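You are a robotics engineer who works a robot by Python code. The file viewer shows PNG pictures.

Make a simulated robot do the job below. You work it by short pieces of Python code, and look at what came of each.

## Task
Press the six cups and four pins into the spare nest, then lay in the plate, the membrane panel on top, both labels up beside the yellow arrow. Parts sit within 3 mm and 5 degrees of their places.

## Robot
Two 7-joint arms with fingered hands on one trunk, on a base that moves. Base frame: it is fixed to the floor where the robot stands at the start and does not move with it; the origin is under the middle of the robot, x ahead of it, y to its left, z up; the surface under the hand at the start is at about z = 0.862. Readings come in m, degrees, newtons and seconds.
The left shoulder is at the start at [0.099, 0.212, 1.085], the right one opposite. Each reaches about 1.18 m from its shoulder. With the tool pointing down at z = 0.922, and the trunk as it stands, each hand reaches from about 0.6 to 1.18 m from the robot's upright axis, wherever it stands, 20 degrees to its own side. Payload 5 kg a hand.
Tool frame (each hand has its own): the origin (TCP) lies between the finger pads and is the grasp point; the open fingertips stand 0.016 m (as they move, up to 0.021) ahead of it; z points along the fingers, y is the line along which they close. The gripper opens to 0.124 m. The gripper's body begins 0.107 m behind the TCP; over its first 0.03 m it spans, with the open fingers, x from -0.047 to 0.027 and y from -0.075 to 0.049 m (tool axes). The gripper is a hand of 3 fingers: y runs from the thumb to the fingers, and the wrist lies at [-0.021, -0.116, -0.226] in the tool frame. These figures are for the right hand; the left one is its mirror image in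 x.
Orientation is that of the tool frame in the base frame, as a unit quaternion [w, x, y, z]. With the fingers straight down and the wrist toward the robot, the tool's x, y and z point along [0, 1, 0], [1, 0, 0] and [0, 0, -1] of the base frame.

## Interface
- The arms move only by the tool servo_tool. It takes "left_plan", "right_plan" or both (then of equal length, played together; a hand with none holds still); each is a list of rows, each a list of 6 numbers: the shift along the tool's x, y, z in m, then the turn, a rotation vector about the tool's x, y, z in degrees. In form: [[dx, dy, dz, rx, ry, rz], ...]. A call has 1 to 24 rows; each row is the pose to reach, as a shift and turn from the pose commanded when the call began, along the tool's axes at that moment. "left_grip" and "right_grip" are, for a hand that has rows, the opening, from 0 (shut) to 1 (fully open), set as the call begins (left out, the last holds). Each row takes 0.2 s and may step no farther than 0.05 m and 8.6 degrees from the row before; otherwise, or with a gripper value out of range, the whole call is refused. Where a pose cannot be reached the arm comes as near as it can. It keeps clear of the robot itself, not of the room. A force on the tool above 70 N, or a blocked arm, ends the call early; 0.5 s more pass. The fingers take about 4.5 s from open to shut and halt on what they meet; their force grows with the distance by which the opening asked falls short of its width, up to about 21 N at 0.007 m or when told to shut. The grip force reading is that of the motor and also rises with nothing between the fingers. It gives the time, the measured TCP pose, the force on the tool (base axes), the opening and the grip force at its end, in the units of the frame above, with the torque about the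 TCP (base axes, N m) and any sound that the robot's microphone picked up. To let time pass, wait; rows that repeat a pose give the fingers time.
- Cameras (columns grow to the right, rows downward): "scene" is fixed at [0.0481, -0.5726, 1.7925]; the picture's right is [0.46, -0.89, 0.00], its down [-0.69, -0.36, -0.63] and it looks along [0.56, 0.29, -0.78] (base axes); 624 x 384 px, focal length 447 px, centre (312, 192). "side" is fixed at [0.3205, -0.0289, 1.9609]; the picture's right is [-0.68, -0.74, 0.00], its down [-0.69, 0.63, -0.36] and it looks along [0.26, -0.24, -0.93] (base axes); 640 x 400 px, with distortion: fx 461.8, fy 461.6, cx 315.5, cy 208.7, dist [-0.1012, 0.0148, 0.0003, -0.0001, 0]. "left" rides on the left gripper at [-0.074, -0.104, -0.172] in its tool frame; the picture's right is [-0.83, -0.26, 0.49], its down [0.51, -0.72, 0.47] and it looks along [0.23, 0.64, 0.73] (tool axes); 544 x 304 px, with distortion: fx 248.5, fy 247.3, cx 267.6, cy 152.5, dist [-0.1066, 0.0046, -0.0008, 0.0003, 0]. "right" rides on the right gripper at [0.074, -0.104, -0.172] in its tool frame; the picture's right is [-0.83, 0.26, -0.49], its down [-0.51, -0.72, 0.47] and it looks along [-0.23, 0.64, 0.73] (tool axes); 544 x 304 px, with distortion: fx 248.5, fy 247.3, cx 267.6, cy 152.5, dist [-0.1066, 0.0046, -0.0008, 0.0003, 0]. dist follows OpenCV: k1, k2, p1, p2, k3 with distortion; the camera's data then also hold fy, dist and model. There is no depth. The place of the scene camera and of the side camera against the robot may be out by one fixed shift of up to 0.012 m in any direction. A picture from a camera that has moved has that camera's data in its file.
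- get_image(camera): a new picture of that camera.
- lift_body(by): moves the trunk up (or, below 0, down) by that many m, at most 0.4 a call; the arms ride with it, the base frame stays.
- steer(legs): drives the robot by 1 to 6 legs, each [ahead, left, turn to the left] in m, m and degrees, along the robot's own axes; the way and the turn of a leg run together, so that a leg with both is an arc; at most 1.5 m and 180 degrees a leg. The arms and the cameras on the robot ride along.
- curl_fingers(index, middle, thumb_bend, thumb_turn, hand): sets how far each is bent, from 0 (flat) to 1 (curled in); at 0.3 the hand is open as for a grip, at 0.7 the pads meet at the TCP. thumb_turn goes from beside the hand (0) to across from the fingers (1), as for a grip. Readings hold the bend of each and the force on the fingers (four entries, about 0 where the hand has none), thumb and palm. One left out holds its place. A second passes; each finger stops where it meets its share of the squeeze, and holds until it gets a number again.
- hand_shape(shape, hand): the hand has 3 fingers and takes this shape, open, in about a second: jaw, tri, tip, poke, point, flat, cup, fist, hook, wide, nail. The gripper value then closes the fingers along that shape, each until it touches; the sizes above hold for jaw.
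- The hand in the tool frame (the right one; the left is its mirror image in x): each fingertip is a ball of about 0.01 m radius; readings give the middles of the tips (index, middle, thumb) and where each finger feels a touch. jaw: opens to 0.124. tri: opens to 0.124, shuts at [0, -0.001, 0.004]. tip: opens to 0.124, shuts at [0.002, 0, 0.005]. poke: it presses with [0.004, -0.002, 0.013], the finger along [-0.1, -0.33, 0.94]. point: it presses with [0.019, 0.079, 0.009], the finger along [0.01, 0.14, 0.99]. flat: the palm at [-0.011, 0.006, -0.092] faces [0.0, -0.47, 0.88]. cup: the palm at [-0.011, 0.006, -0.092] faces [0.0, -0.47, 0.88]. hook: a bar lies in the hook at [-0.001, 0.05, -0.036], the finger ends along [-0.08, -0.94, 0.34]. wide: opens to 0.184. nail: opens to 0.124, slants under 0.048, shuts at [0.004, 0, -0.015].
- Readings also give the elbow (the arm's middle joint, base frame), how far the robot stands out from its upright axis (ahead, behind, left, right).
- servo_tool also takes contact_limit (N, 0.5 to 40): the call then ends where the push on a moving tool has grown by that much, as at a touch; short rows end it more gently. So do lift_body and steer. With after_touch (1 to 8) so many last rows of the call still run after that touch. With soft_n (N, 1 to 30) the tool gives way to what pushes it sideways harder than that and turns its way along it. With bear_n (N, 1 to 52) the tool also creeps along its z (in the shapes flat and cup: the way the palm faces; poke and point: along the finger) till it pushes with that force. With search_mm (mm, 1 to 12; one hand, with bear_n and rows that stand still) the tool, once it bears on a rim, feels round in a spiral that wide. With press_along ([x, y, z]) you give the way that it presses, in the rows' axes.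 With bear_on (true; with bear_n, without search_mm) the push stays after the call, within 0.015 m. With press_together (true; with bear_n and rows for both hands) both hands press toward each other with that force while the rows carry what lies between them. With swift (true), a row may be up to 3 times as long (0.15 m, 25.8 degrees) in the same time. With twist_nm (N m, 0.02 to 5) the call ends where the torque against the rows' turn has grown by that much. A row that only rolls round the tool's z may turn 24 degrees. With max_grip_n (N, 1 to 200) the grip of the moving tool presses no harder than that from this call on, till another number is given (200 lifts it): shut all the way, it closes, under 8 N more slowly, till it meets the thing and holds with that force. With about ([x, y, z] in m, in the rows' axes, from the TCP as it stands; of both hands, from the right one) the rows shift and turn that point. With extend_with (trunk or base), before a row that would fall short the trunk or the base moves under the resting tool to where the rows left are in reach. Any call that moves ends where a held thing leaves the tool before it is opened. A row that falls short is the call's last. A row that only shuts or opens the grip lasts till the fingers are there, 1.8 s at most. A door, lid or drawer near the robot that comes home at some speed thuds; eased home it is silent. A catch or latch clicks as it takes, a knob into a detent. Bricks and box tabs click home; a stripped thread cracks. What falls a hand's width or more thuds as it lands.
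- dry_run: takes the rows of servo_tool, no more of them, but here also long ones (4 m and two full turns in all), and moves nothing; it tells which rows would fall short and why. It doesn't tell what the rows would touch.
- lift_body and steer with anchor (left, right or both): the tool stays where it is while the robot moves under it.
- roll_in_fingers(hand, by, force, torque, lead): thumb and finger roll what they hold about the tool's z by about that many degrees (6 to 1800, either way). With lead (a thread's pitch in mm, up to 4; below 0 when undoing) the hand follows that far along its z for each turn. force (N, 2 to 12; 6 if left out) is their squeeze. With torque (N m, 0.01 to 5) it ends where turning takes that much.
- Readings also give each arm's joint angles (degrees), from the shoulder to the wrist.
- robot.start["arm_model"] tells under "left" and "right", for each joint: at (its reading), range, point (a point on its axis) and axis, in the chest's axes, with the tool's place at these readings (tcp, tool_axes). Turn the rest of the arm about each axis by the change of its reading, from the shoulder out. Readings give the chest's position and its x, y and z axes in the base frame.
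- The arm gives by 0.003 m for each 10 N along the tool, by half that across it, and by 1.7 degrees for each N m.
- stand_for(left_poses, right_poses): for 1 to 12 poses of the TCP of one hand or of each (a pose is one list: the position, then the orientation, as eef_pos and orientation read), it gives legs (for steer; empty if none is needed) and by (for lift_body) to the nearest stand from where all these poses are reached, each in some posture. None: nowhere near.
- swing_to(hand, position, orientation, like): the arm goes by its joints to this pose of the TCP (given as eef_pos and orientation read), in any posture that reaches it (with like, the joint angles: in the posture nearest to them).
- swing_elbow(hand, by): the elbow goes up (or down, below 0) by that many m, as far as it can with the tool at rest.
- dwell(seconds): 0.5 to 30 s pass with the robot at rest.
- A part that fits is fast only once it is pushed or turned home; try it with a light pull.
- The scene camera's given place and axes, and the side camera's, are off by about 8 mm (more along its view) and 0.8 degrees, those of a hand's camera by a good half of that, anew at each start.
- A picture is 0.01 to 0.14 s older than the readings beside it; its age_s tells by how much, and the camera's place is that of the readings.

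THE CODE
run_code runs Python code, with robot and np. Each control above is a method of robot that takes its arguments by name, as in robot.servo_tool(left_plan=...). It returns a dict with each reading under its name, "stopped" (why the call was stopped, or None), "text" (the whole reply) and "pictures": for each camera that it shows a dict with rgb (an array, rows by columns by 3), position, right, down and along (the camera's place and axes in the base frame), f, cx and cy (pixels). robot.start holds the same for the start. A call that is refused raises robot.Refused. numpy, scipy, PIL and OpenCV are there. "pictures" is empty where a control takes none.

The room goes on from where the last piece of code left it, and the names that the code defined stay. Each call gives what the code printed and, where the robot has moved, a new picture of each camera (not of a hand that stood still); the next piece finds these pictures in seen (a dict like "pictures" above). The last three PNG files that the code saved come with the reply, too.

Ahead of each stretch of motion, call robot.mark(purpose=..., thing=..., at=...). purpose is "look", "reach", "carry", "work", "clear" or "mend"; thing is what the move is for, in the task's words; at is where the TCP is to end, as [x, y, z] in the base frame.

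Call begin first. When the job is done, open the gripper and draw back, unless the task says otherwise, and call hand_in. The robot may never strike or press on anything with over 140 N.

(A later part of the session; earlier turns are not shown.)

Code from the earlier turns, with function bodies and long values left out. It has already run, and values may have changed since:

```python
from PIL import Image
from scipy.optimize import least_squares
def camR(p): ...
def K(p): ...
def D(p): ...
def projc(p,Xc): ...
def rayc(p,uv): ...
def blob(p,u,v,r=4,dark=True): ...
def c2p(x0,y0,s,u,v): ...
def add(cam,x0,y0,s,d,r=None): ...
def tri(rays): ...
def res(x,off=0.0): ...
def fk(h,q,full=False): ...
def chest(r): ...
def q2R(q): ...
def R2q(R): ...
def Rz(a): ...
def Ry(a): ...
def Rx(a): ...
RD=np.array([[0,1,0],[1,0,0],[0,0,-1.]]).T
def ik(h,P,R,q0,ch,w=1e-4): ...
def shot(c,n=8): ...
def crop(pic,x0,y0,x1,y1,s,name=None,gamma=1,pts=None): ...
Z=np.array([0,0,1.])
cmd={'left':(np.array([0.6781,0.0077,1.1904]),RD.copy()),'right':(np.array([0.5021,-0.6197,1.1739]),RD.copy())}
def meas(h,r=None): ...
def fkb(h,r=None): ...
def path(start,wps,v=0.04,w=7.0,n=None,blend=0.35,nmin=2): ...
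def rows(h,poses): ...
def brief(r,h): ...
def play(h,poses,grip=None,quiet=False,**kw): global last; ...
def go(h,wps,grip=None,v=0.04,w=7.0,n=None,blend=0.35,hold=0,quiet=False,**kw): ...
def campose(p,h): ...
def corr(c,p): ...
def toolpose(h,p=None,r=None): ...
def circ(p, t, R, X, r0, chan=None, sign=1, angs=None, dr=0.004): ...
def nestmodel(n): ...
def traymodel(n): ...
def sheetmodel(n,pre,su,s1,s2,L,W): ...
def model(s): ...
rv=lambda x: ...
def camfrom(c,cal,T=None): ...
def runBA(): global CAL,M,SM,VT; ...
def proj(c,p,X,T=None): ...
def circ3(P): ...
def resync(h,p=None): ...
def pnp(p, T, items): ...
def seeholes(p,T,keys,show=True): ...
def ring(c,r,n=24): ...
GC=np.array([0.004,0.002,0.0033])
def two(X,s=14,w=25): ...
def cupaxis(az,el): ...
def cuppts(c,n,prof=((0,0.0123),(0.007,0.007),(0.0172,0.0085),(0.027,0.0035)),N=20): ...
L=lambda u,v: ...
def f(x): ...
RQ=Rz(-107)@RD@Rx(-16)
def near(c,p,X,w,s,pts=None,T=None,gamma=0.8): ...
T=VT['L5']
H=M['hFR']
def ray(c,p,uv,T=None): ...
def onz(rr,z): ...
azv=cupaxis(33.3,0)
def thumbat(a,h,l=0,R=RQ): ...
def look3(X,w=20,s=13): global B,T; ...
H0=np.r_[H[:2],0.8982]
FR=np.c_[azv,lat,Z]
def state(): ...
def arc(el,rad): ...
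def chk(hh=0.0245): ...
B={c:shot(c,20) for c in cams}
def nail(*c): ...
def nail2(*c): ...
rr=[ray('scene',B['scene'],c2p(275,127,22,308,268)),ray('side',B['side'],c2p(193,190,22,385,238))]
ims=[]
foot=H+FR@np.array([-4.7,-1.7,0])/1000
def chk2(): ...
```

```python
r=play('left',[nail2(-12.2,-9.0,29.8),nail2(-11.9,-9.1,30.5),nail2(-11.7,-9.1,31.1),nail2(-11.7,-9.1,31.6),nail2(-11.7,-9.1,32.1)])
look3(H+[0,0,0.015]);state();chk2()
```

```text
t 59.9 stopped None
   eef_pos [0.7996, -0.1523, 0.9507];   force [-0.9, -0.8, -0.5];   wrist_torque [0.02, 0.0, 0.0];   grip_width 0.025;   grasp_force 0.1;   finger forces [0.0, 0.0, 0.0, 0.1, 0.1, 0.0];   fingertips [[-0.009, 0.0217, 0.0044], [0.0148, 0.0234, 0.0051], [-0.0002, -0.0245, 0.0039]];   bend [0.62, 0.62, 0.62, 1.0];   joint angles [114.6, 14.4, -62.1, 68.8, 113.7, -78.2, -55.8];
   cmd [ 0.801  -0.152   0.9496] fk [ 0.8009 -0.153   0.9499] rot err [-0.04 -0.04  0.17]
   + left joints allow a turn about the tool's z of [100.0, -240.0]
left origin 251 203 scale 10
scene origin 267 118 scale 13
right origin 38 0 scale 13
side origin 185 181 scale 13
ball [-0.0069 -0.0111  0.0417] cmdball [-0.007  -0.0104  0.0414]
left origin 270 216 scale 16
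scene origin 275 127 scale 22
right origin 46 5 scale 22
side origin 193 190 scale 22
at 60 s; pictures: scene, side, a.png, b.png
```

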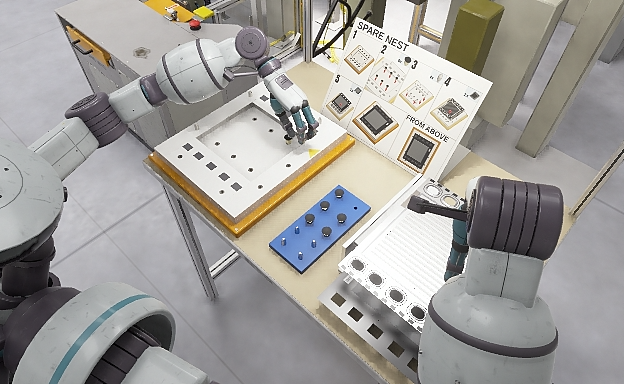

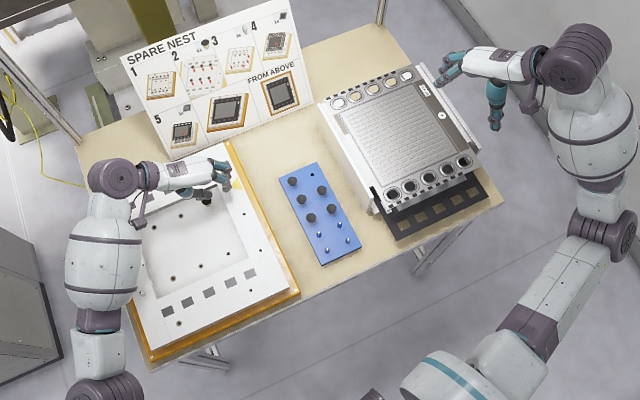

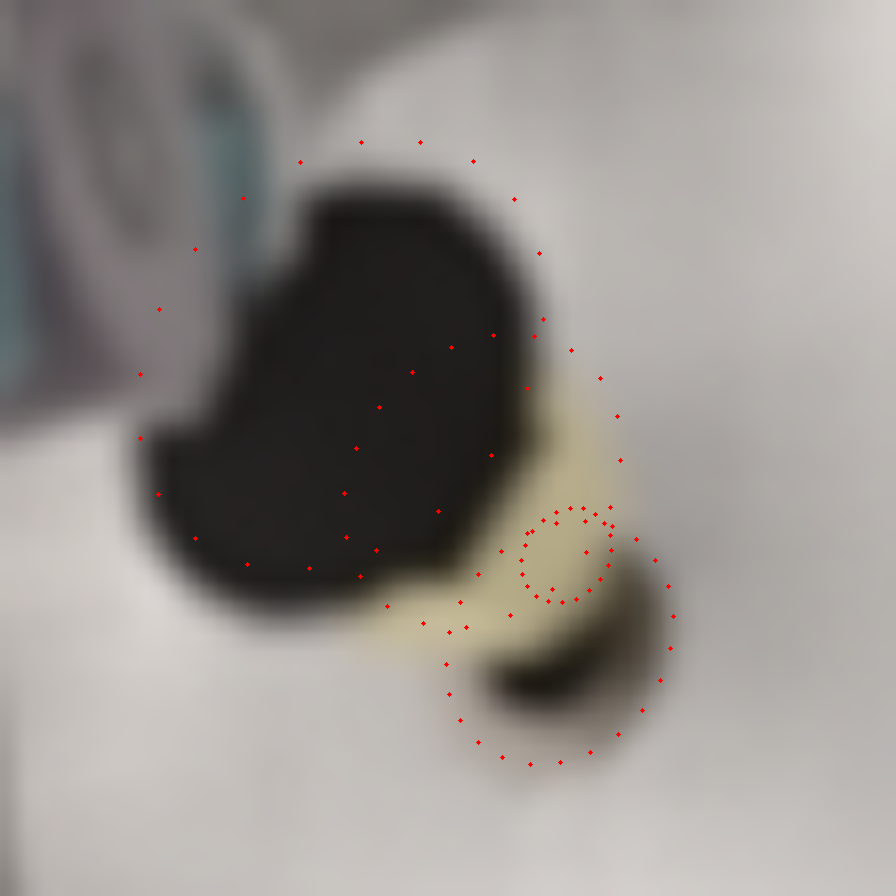

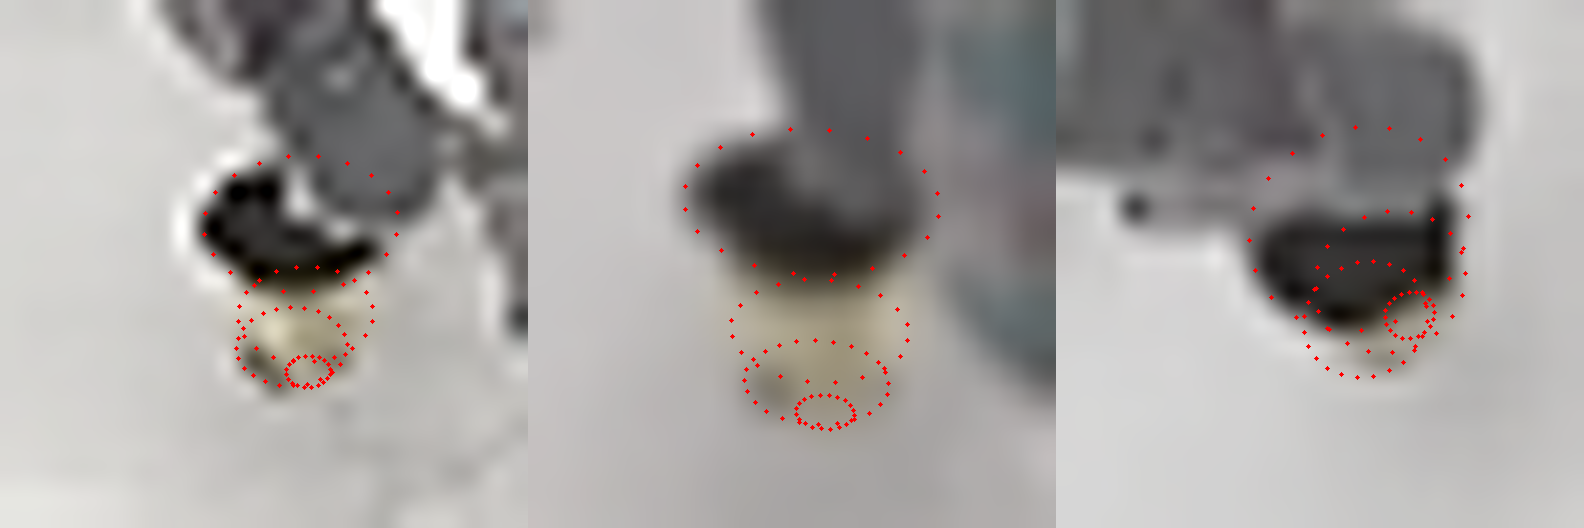

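```python
def rimc():
    t,R=camfrom('scene',CAL['scene']);a=circ(B['scene'],t,R,foot+FR@[0.0015,0.0007,0.026],0.012,None,1,np.arange(90,230,8))[0]
    t,R=camfrom('left',CAL['left'],T);b=circ(B['left'],t,R,foot+FR@[0.0015,0.0007,0.026],0.012,None,1,np.r_[np.arange(-10,60,6),np.arange(150,240,6)])
    h=circ(B['left'],t,R,M['hNR'],0.007,None,1,dr=0.002)[0]
    return (a-H)@FR,(b[0]-H-(h-M['hNR']))@FR,b[1]
print(rimc());old=B
r=play('left',[nail2(-11.7,-9.1,32.9)],quiet=True)
look3(H+[0,0,0.015]);state();chk2();print(rimc())
```

```text
(array([-0.0046, -0.0013,  0.026 ]), array([-0.0028, -0.0006,  0.026 ]), np.float64(0.011915296841444921))
left origin 251 204 scale 10
scene origin 267 118 scale 13
right origin 38 0 scale 13
side origin 185 181 scale 13
ball [-0.0073 -0.0109  0.0429] cmdball [-0.007  -0.0104  0.0422]
left origin 270 217 scale 16
scene origin 275 127 scale 22
right origin 46 5 scale 22
side origin 193 190 scale 22
(array([-0.0037, -0.0025,  0.026 ]), array([-0.0028, -0.0007,  0.026 ]), np.float64(0.011989681239811891))
at 61 s; pictures: scene, side, a.png, b.png
```

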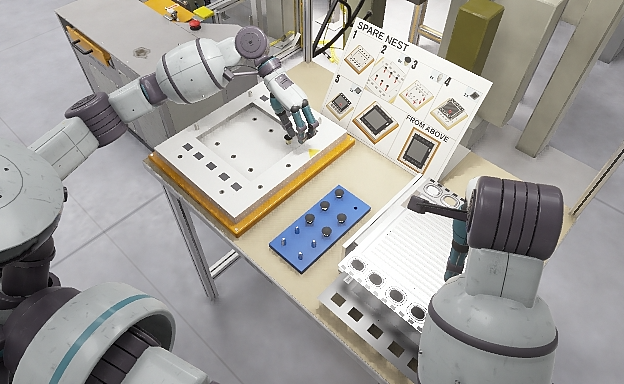

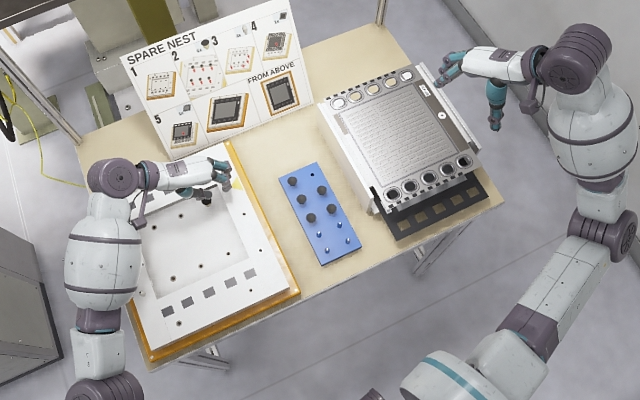

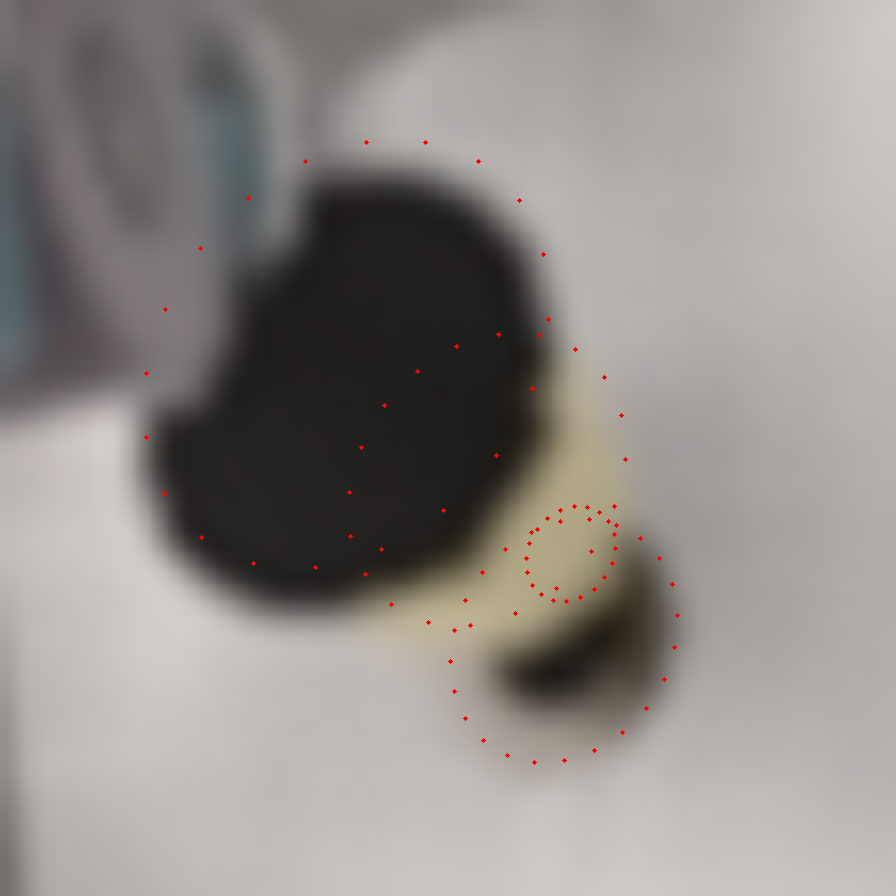

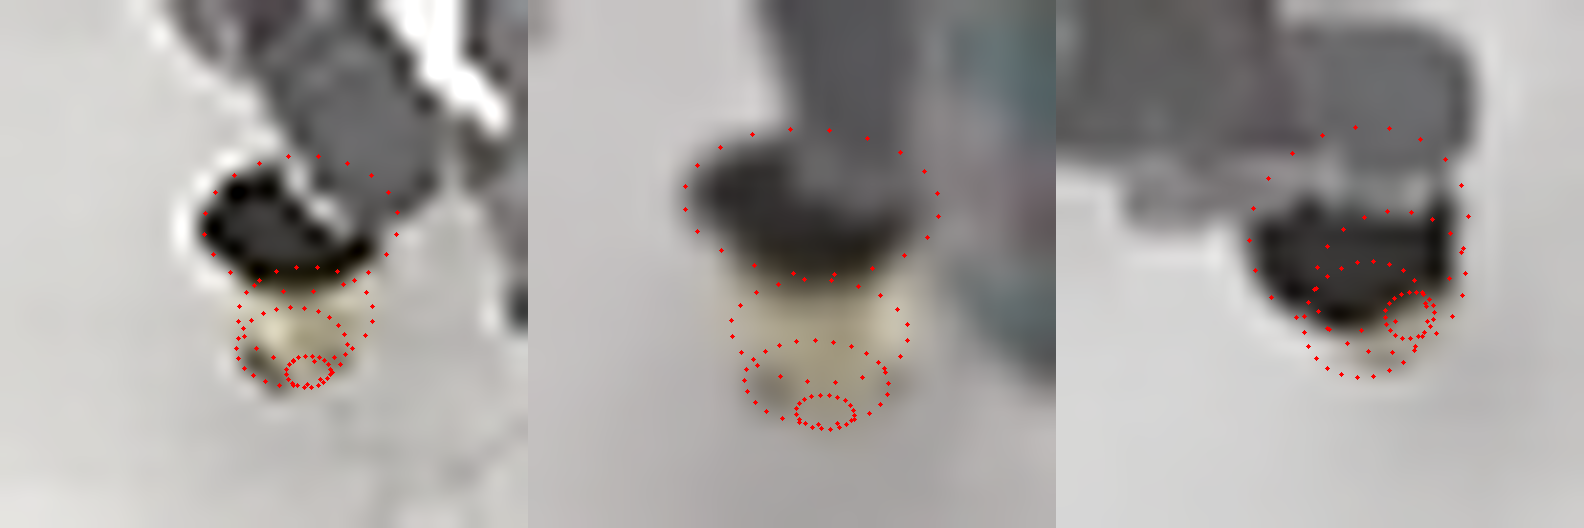

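```python
R7=Rz(-107)@RD
topS=np.r_[(H+FR@[-0.0031,-0.0009,0])[:2],0.9245]
offS=np.array([0.0001,0.0005,-0.0002])
g=topS-R7@GC+offS
p0=cmd['left'][0]
ps=[(p0+[0,0,0.003],RQ),(p0+(g-p0)*[0.25,0.25,0]+[0,0,0.003],R7@Rx(-12)),(p0+(g-p0)*[0.65,0.65,0]+[0,0,0.0],R7@Rx(-6)),(np.r_[g[:2],0.945],R7@Rx(-1)),(np.r_[g[:2],0.941],R7),(np.r_[g[:2],0.936],R7),(g+[0,0,0.003],R7),(g,R7)]
r=play('left',ps,grip=0.24)
look3(topS)
t,R=camfrom('left',CAL['left'],T);b=circ(B['left'],t,R,np.r_[topS[:2],H[2]+0.0263],0.012,None,1,np.arange(90,270,6));print(b,T[0],T[1].T@(b[0]-T[0]))
Image.fromarray(near('left',B['left'],topS,35,12,ring(T[0]+T[1]@GC,0.0121),T,0.7)).save('a.png')
```

```text
t 62.5 stopped None
   eef_pos [0.8037, -0.1172, 0.9274];   force [0.8, -0.4, 0.4];   wrist_torque [0.01, -0.01, -0.03];   grip_width 0.0282;   grasp_force 0.0;   finger forces [0.0, 0.1, 0.0, 0.0, 0.0, 0.0];   fingertips [[-0.0087, 0.0244, 0.0052], [0.0142, 0.0252, 0.0051], [0.0002, -0.0263, 0.0039]];   bend [0.6, 0.6, 0.61, 1.0];   joint angles [119.4, 15.1, -69.0, 70.5, 106.4, -83.1, -52.0];
   cmd [ 0.8027 -0.1173  0.9276] fk [ 0.8038 -0.1172  0.9284] rot err [ 0.23 -0.03  0.2 ]
   + left joints allow a turn about the tool's z of [100.0, -230.0]
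left origin 218 153 scale 10
scene origin 267 116 scale 13
right origin 38 0 scale 13
side origin 185 180 scale 13
(array([ 0.8074, -0.1207,  0.9255]), np.float64(0.01302388123891539), array([261.7301, 199.5483]), np.float64(0.10779643847422336)) [ 0.8041 -0.1175  0.9276] [0.0041 0.0021 0.0021]
left origin 228 163 scale 12
at 63 s; pictures: scene, left, side, b.png, a.png
```

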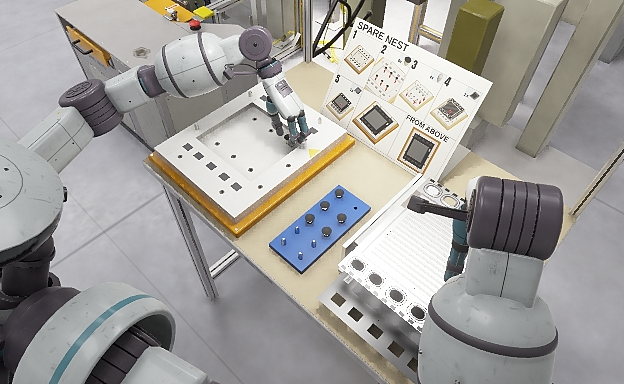

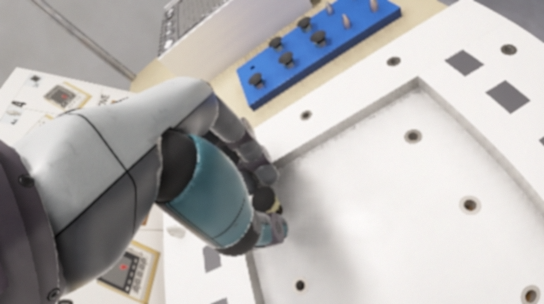

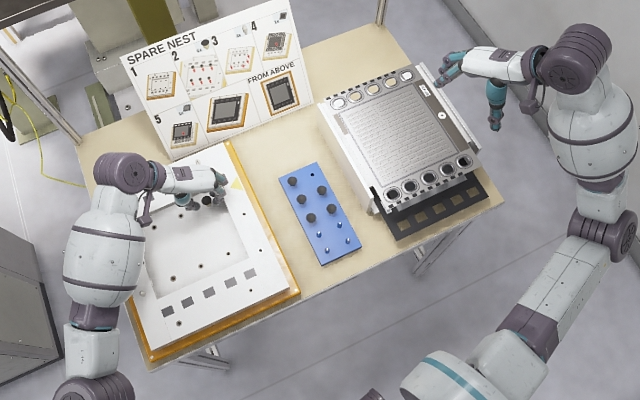

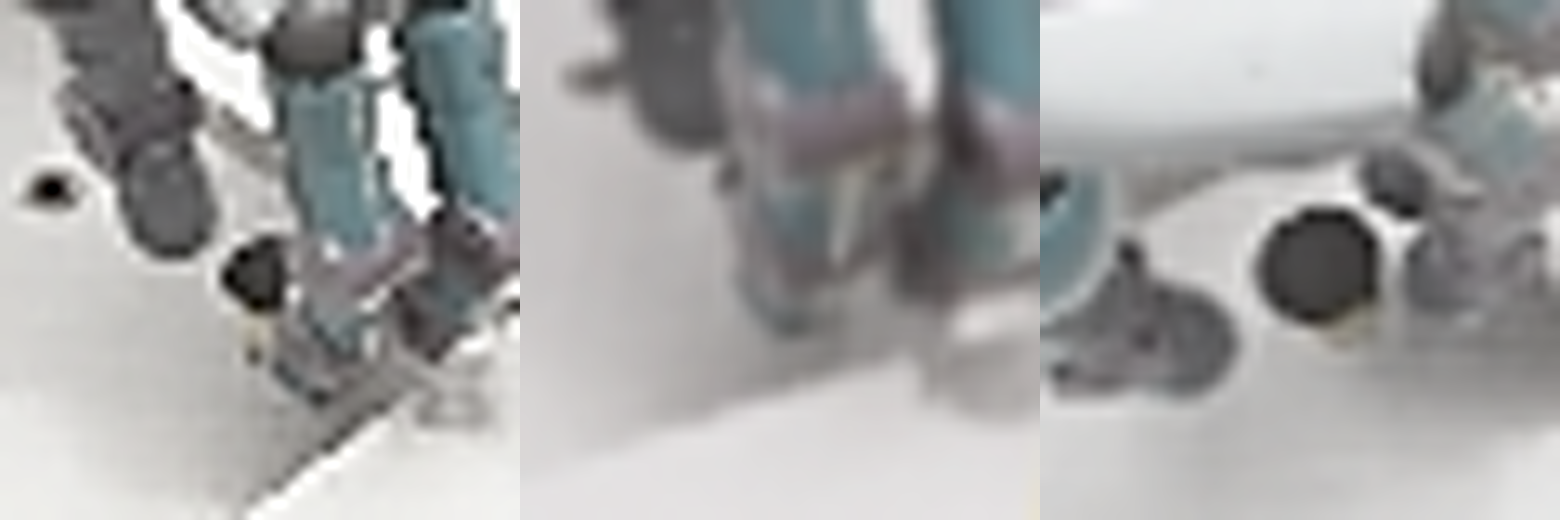

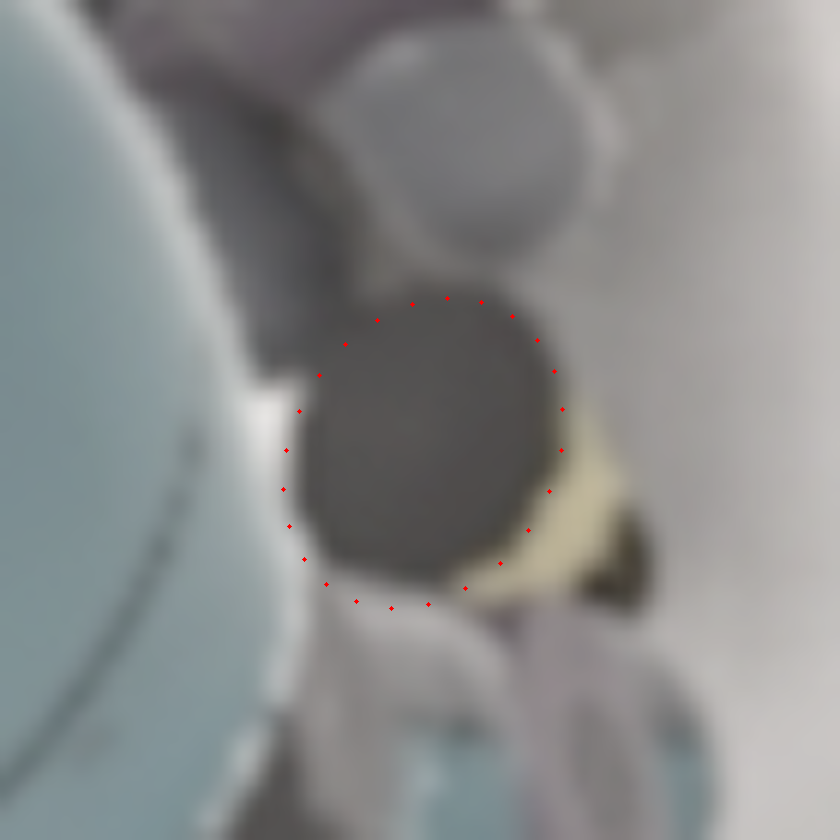

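```python
r=play('left',[cmd['left']],grip=0,max_grip_n=12);cc=circ3(r['left_touch']);print(cc)
if 0.002<cc[0][2]<0.0048 and np.abs(cc[2]).max()<8:
    p0=cmd['left'][0].copy()
    r=play('left',[(p0+FR@np.array(c)/1000,R7) for c in[(0.3,0.1,1.8),(2.5,0.8,2.5),(3.5,1.1,1.8),(3.5,1.1,0),(3.5,1.1,-1.5),(3.5,1.1,-3)]]);print(circ3(r['left_touch']))
look3(topS)
```

```text
t 64.8 stopped None
   eef_pos [0.8029, -0.1171, 0.9299];   force [-0.2, 1.1, 2.6];   wrist_torque [0.0, 0.01, 0.03];   grip_width 0.0005;   grasp_force 4.7;   finger forces [1.4, 1.1, 0.0, 0.1, 2.7, 0.0];   fingertips [[-0.0077, 0.0001, 0.0029], [0.0162, 0.007, 0.003], [0.0012, -0.0082, 0.0018]];   bend [0.72, 0.71, 0.69, 1.0];   joint angles [119.5, 15.1, -69.0, 70.5, 106.4, -83.2, -51.9];
   cmd [ 0.8027 -0.1173  0.9276] fk [ 0.8026 -0.1161  0.9293] rot err [ 0.23 -0.03  0.32]
   + left_mean force [0.09, 0.1, 1.02]
   + left_touch [[-0.0022, -0.0006, 0.0087], [0.0103, 0.0005, 0.0122], [0.0014, -0.0015, 0.0071]]
   + right_mean force [-0.03, -0.02, 0.05]
   + left joints allow a turn about the tool's z of [100.0, -230.0]
(array([0.003 , 0.0124, 0.037 ]), np.float64(0.013963061310458508), array([  -5.2361, -122.8036]))
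left origin 218 153 scale 10
scene origin 267 116 scale 13
right origin 39 0 scale 13
side origin 185 180 scale 13
at 65 s; pictures: scene, left, side, a.png, b.png
```

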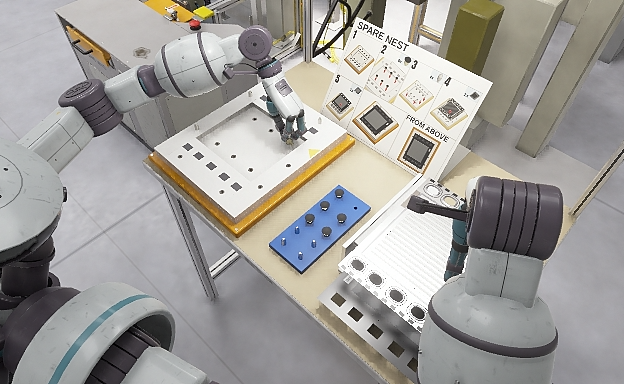

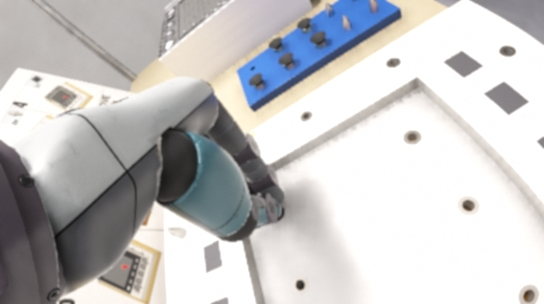

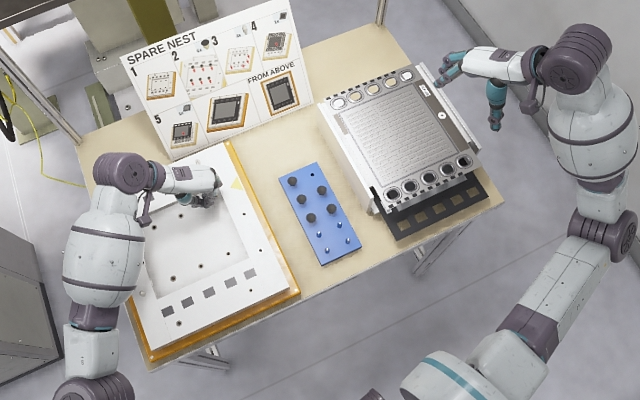

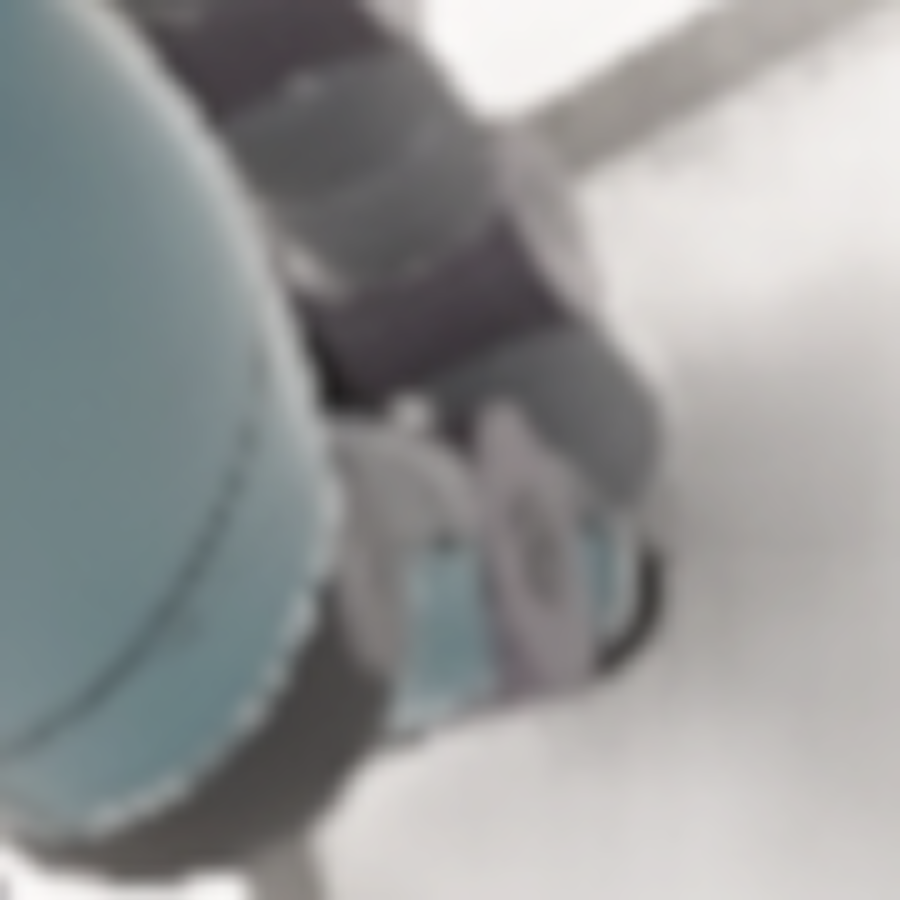

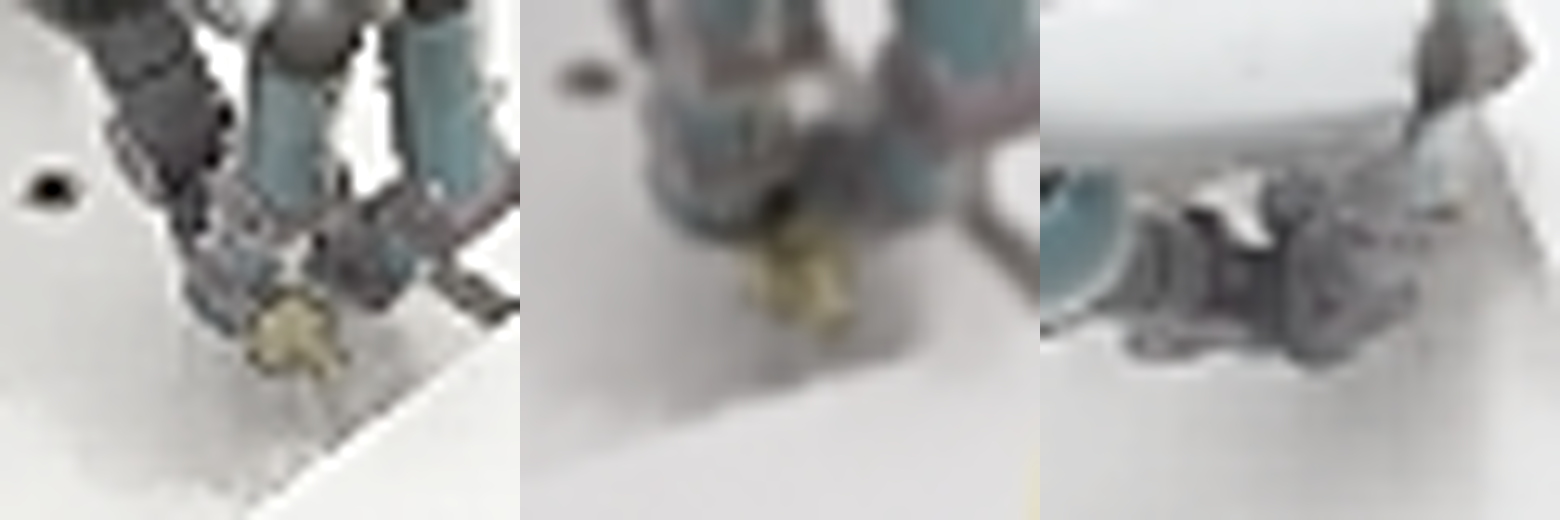

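```python
p0=cmd['left'][0].copy()
yv=R7[:,1];xv=R7[:,0]
print('hole in tool',T[1].T@(H0-T[0]))
r=play('left',[(p0+np.array([0,0,z])-yv*s,R7) for s,z in[(0,0.002),(0.002,0.004),(0.008,0.0045),(0.016,0.0045),(0.022,0.0045),(0.025,0.0045)]])
look3(H-yv*0.015+[0,0,0.008]);print(T[0])
```

```text
hole in tool [0.0052 0.0008 0.0312]
t 66.0 stopped stopped in row 5 (left hand): the held thing left the tool; the commanded pose is now the measured one
   eef_pos [0.8075, -0.1011, 0.934];   force [-0.8, -0.7, 0.4];   wrist_torque [-0.02, 0.01, 0.01];   grip_width 0.0002;   grasp_force 9.6;   finger forces [0.1, 0.0, 0.0, 0.0, 0.1, 0.1];   fingertips [[-0.0092, 0.0044, 0.0042], [0.0161, 0.0051, 0.0036], [0.0019, -0.0078, 0.0026]];   bend [0.71, 0.71, 0.69, 1.0];   joint angles [119.4, 16.2, -68.3, 70.4, 106.6, -84.2, -52.8];
   cmd [ 0.81   -0.0934  0.9321] fk [ 0.8084 -0.1007  0.9325] rot err [ 0.11 -0.02  0.32]
   + left joints allow a turn about the tool's z of [100.0, -230.0]
   + stopped in row 5 (left hand) the held thing left the tool; the commanded pose is now the measured one
left origin 228 162 scale 10
scene origin 263 117 scale 13
right origin 35 0 scale 13
side origin 180 185 scale 13
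[ 0.8086 -0.1006  0.933 ]
at 66 s; pictures: scene, left, side, a.png, b.png
```

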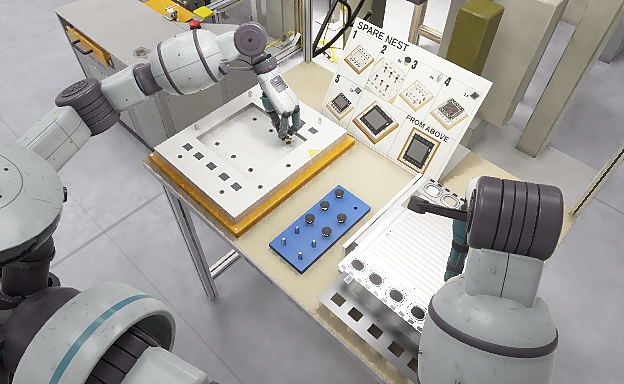

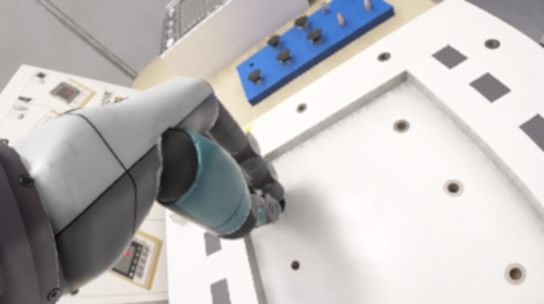

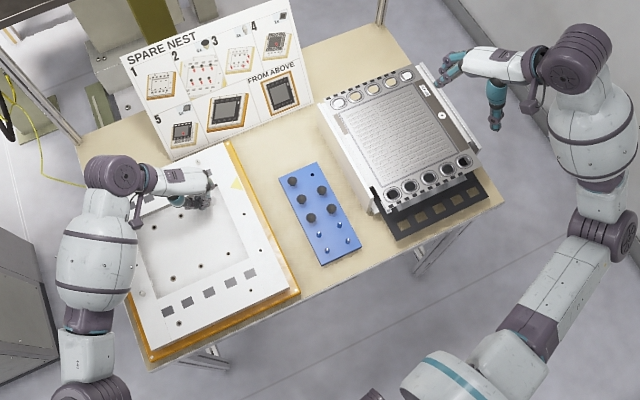

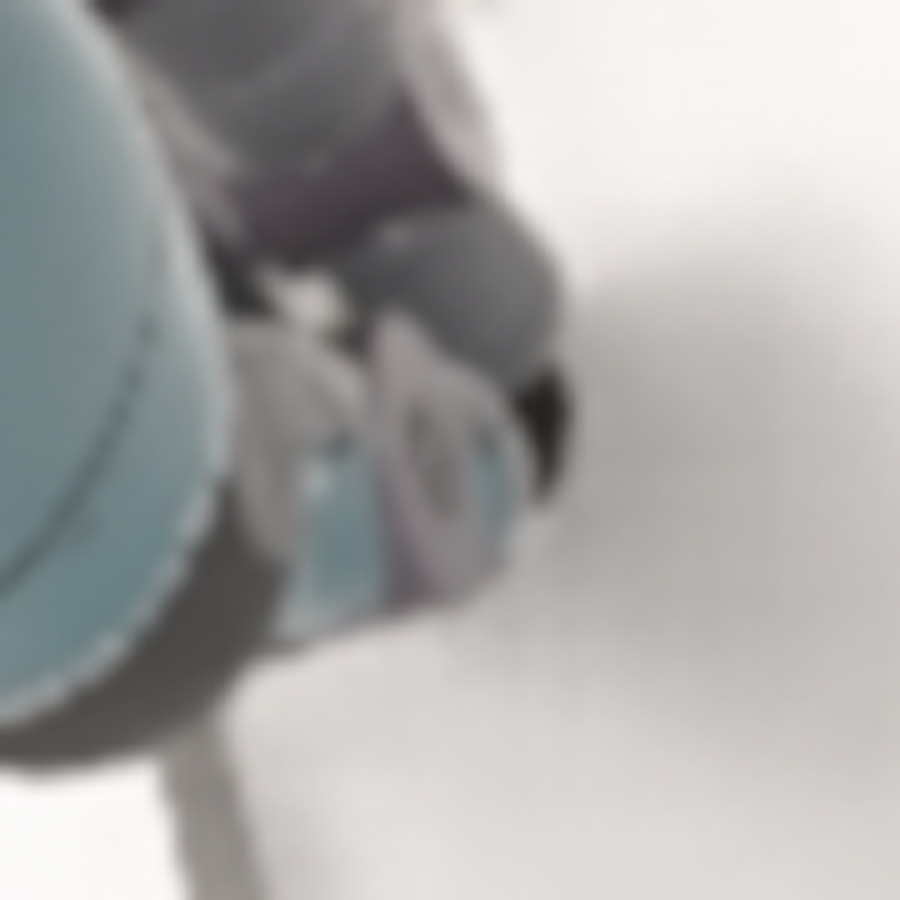

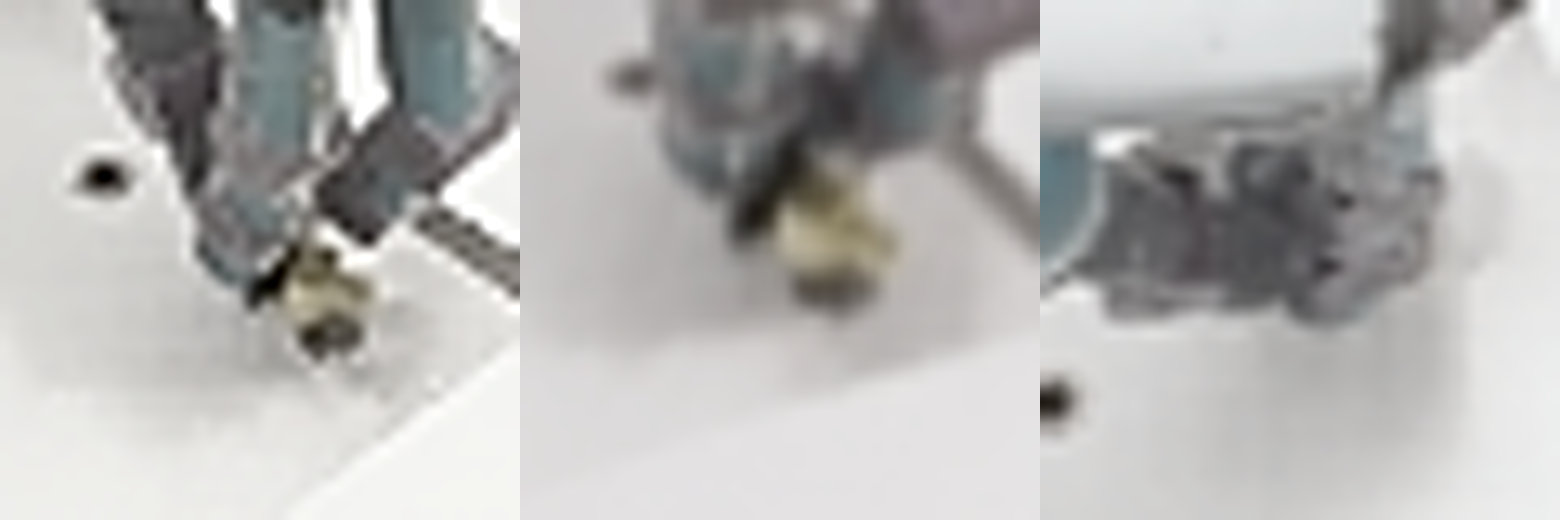

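```python
cmd['left']=(T[0].copy(),T[1].copy());p0=T[0].copy()
r=play('left',[(p0+[0,0,z],R7) for z in(0.006,0.016,0.026,0.030)],grip=0.24)
look3(H-yv*0.015+[0,0,0.008]);print(T[0])
```

```text
t 67.8 stopped None
   eef_pos [0.8082, -0.1008, 0.9636];   force [-0.5, -0.2, -0.8];   wrist_torque [0.01, 0.03, 0.02];   grip_width 0.0288;   grasp_force 0.1;   finger forces [0.0, 0.0, 0.0, 0.0, 0.1, 0.0];   fingertips [[-0.0093, 0.0247, 0.0049], [0.0161, 0.0239, 0.0052], [0.0001, -0.0266, 0.0038]];   bend [0.61, 0.61, 0.61, 1.0];   joint angles [121.1, 15.6, -67.0, 69.4, 107.2, -86.1, -52.0];
   cmd [ 0.8086 -0.1006  0.963 ] fk [ 0.8092 -0.1006  0.963 ] rot err [ 0.23 -0.03  0.2 ]
   + left joints allow a turn about the tool's z of [100.0, -240.0]
left origin 242 170 scale 10
scene origin 263 117 scale 13
right origin 35 0 scale 13
side origin 180 185 scale 13
[ 0.8092 -0.1007  0.963 ]
at 68 s; pictures: scene, left, side, a.png, b.png
```

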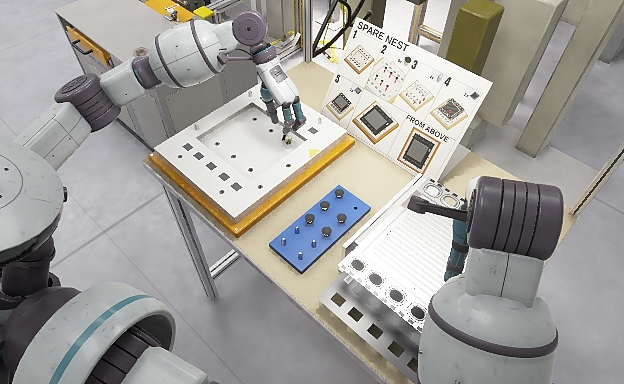

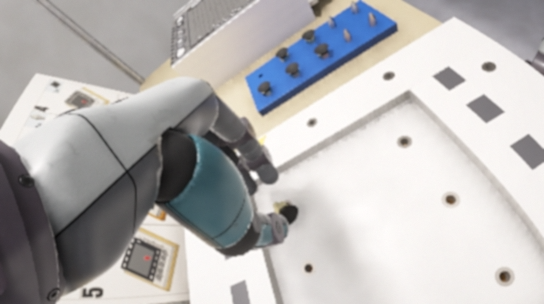

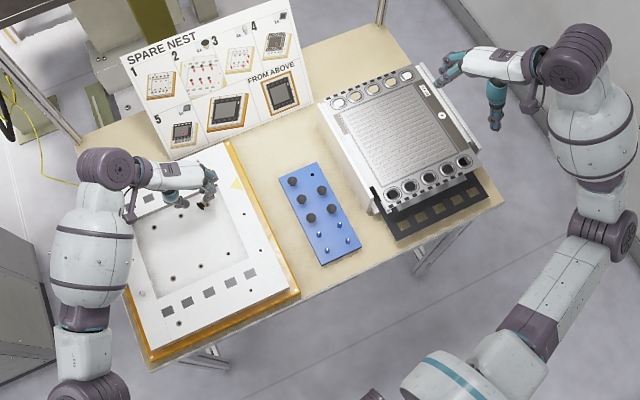

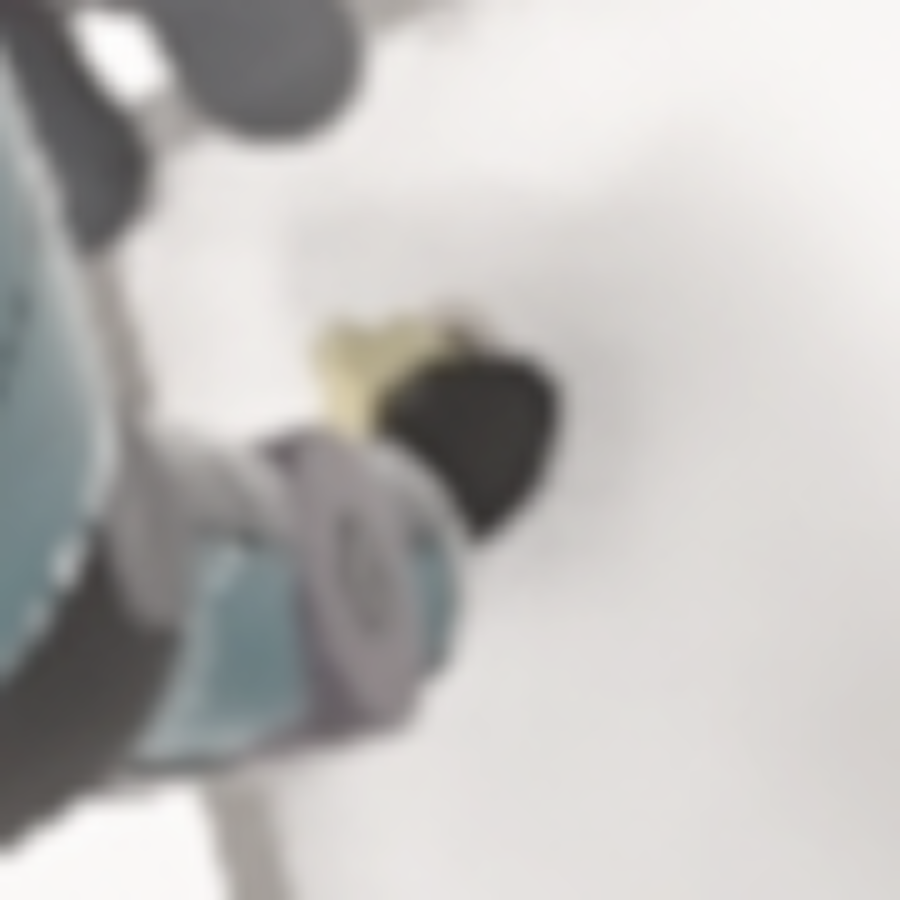

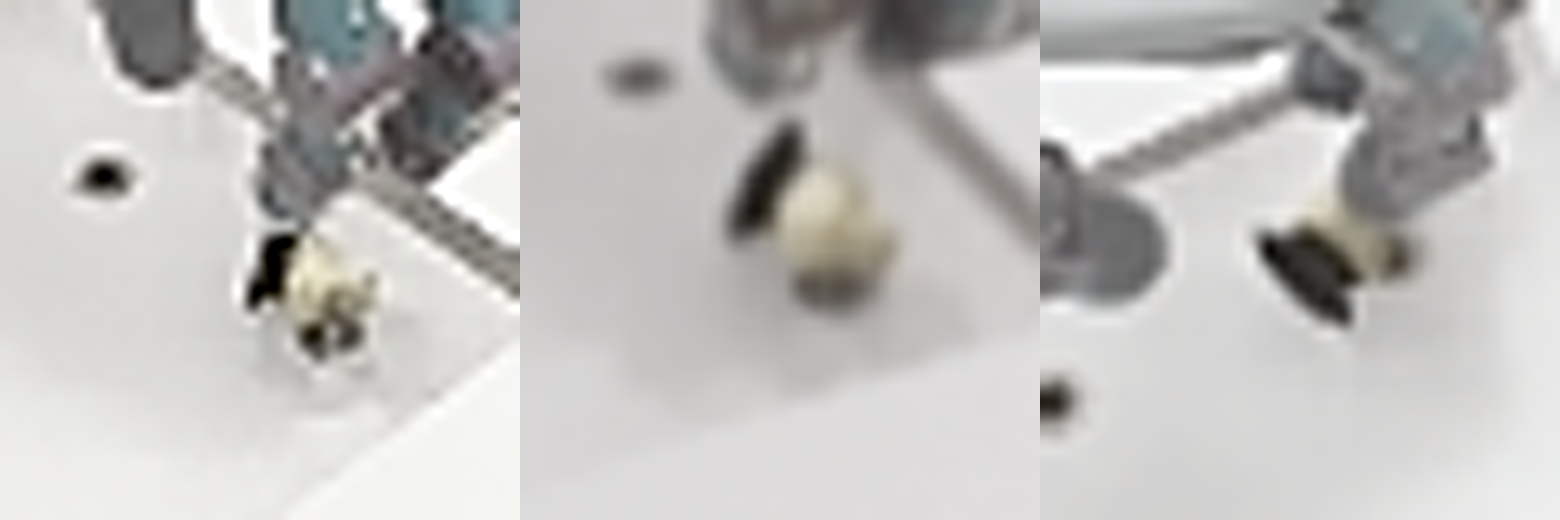

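```python
def fitlying(rims,tips,ends=None):
    # rims/tips: rays through rim centre and stem tip centre; cup on the floor, 13 deg
    def f(x):
        n=cupaxis(x[2],13.5);c=np.r_[H[:2]+x[:2]/1000,H[2]+0.0118];tp=c-0.0258*n;out=[]
        for (o,d),s in rims: out+=list(np.cross(c-o,d)*1000/s)
        for (o,d),s in tips: out+=list(np.cross(tp-o,d)*1000/s)
        if ends is not None:
            e=onz(ends[0],c[2])-onz(ends[1],c[2]);out.append(np.degrees(e@cupaxis(x[2],0)/np.linalg.norm(e))/4)
        return out
    s=least_squares(f,[0,12,107.]);return s.x,s.fun
rims=[(ray('side',B['side'],c2p(180,185,13,262,279)),0.8),(ray('left',B['left'],c2p(242,170,10,478,452),T),1.2),(ray('right',B['right'],c2p(35,0,13,246,182),VT['R0']),2)]
tips=[(ray('left',B['left'],c2p(242,170,10,342,350),T),0.8),(ray('scene',B['scene'],c2p(263,117,13,362,298)),1.5),(ray('right',B['right'],c2p(35,0,13,360,255),VT['R0']),1.5)]
x,e=fitlying(rims,tips,[ray('side',B['side'],c2p(180,185,13,213,228)),ray('side',B['side'],c2p(180,185,13,311,328))]);print(x,e)
n=cupaxis(x[2],13.5);c=np.r_[H[:2]+x[:2]/1000,H[2]+0.0118]
PROF=((0,0.0121),(0.0158,0.0085),(0.0258,0.003))
pts=np.vstack([cuppts(c,n,PROF),ring(H,0.007)])
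Image.fromarray(near('left',B['left'],c,25,18,pts,T,1)).save('a.png')
Image.fromarray(np.hstack([near(k,B[k],c,12,22,pts,VT['R0'] if k=='right' else None) for k in('scene','right','side')])).save('b.png')
```

```text
[  2.3824  17.5173 101.4023] [-1.0467  0.5633 -0.5275 -0.3858  0.2898 -0.228   0.0036 -0.2019 -0.2007 -0.2796 -0.9622  0.56    1.3348 -0.2792  1.0293  1.3025 -0.0815  1.1463 -2.1224]
left origin 264 190 scale 18
scene origin 270 124 scale 22
right origin 41 1 scale 22
side origin 187 194 scale 22
at 68 s; pictures: a.png, b.png
```

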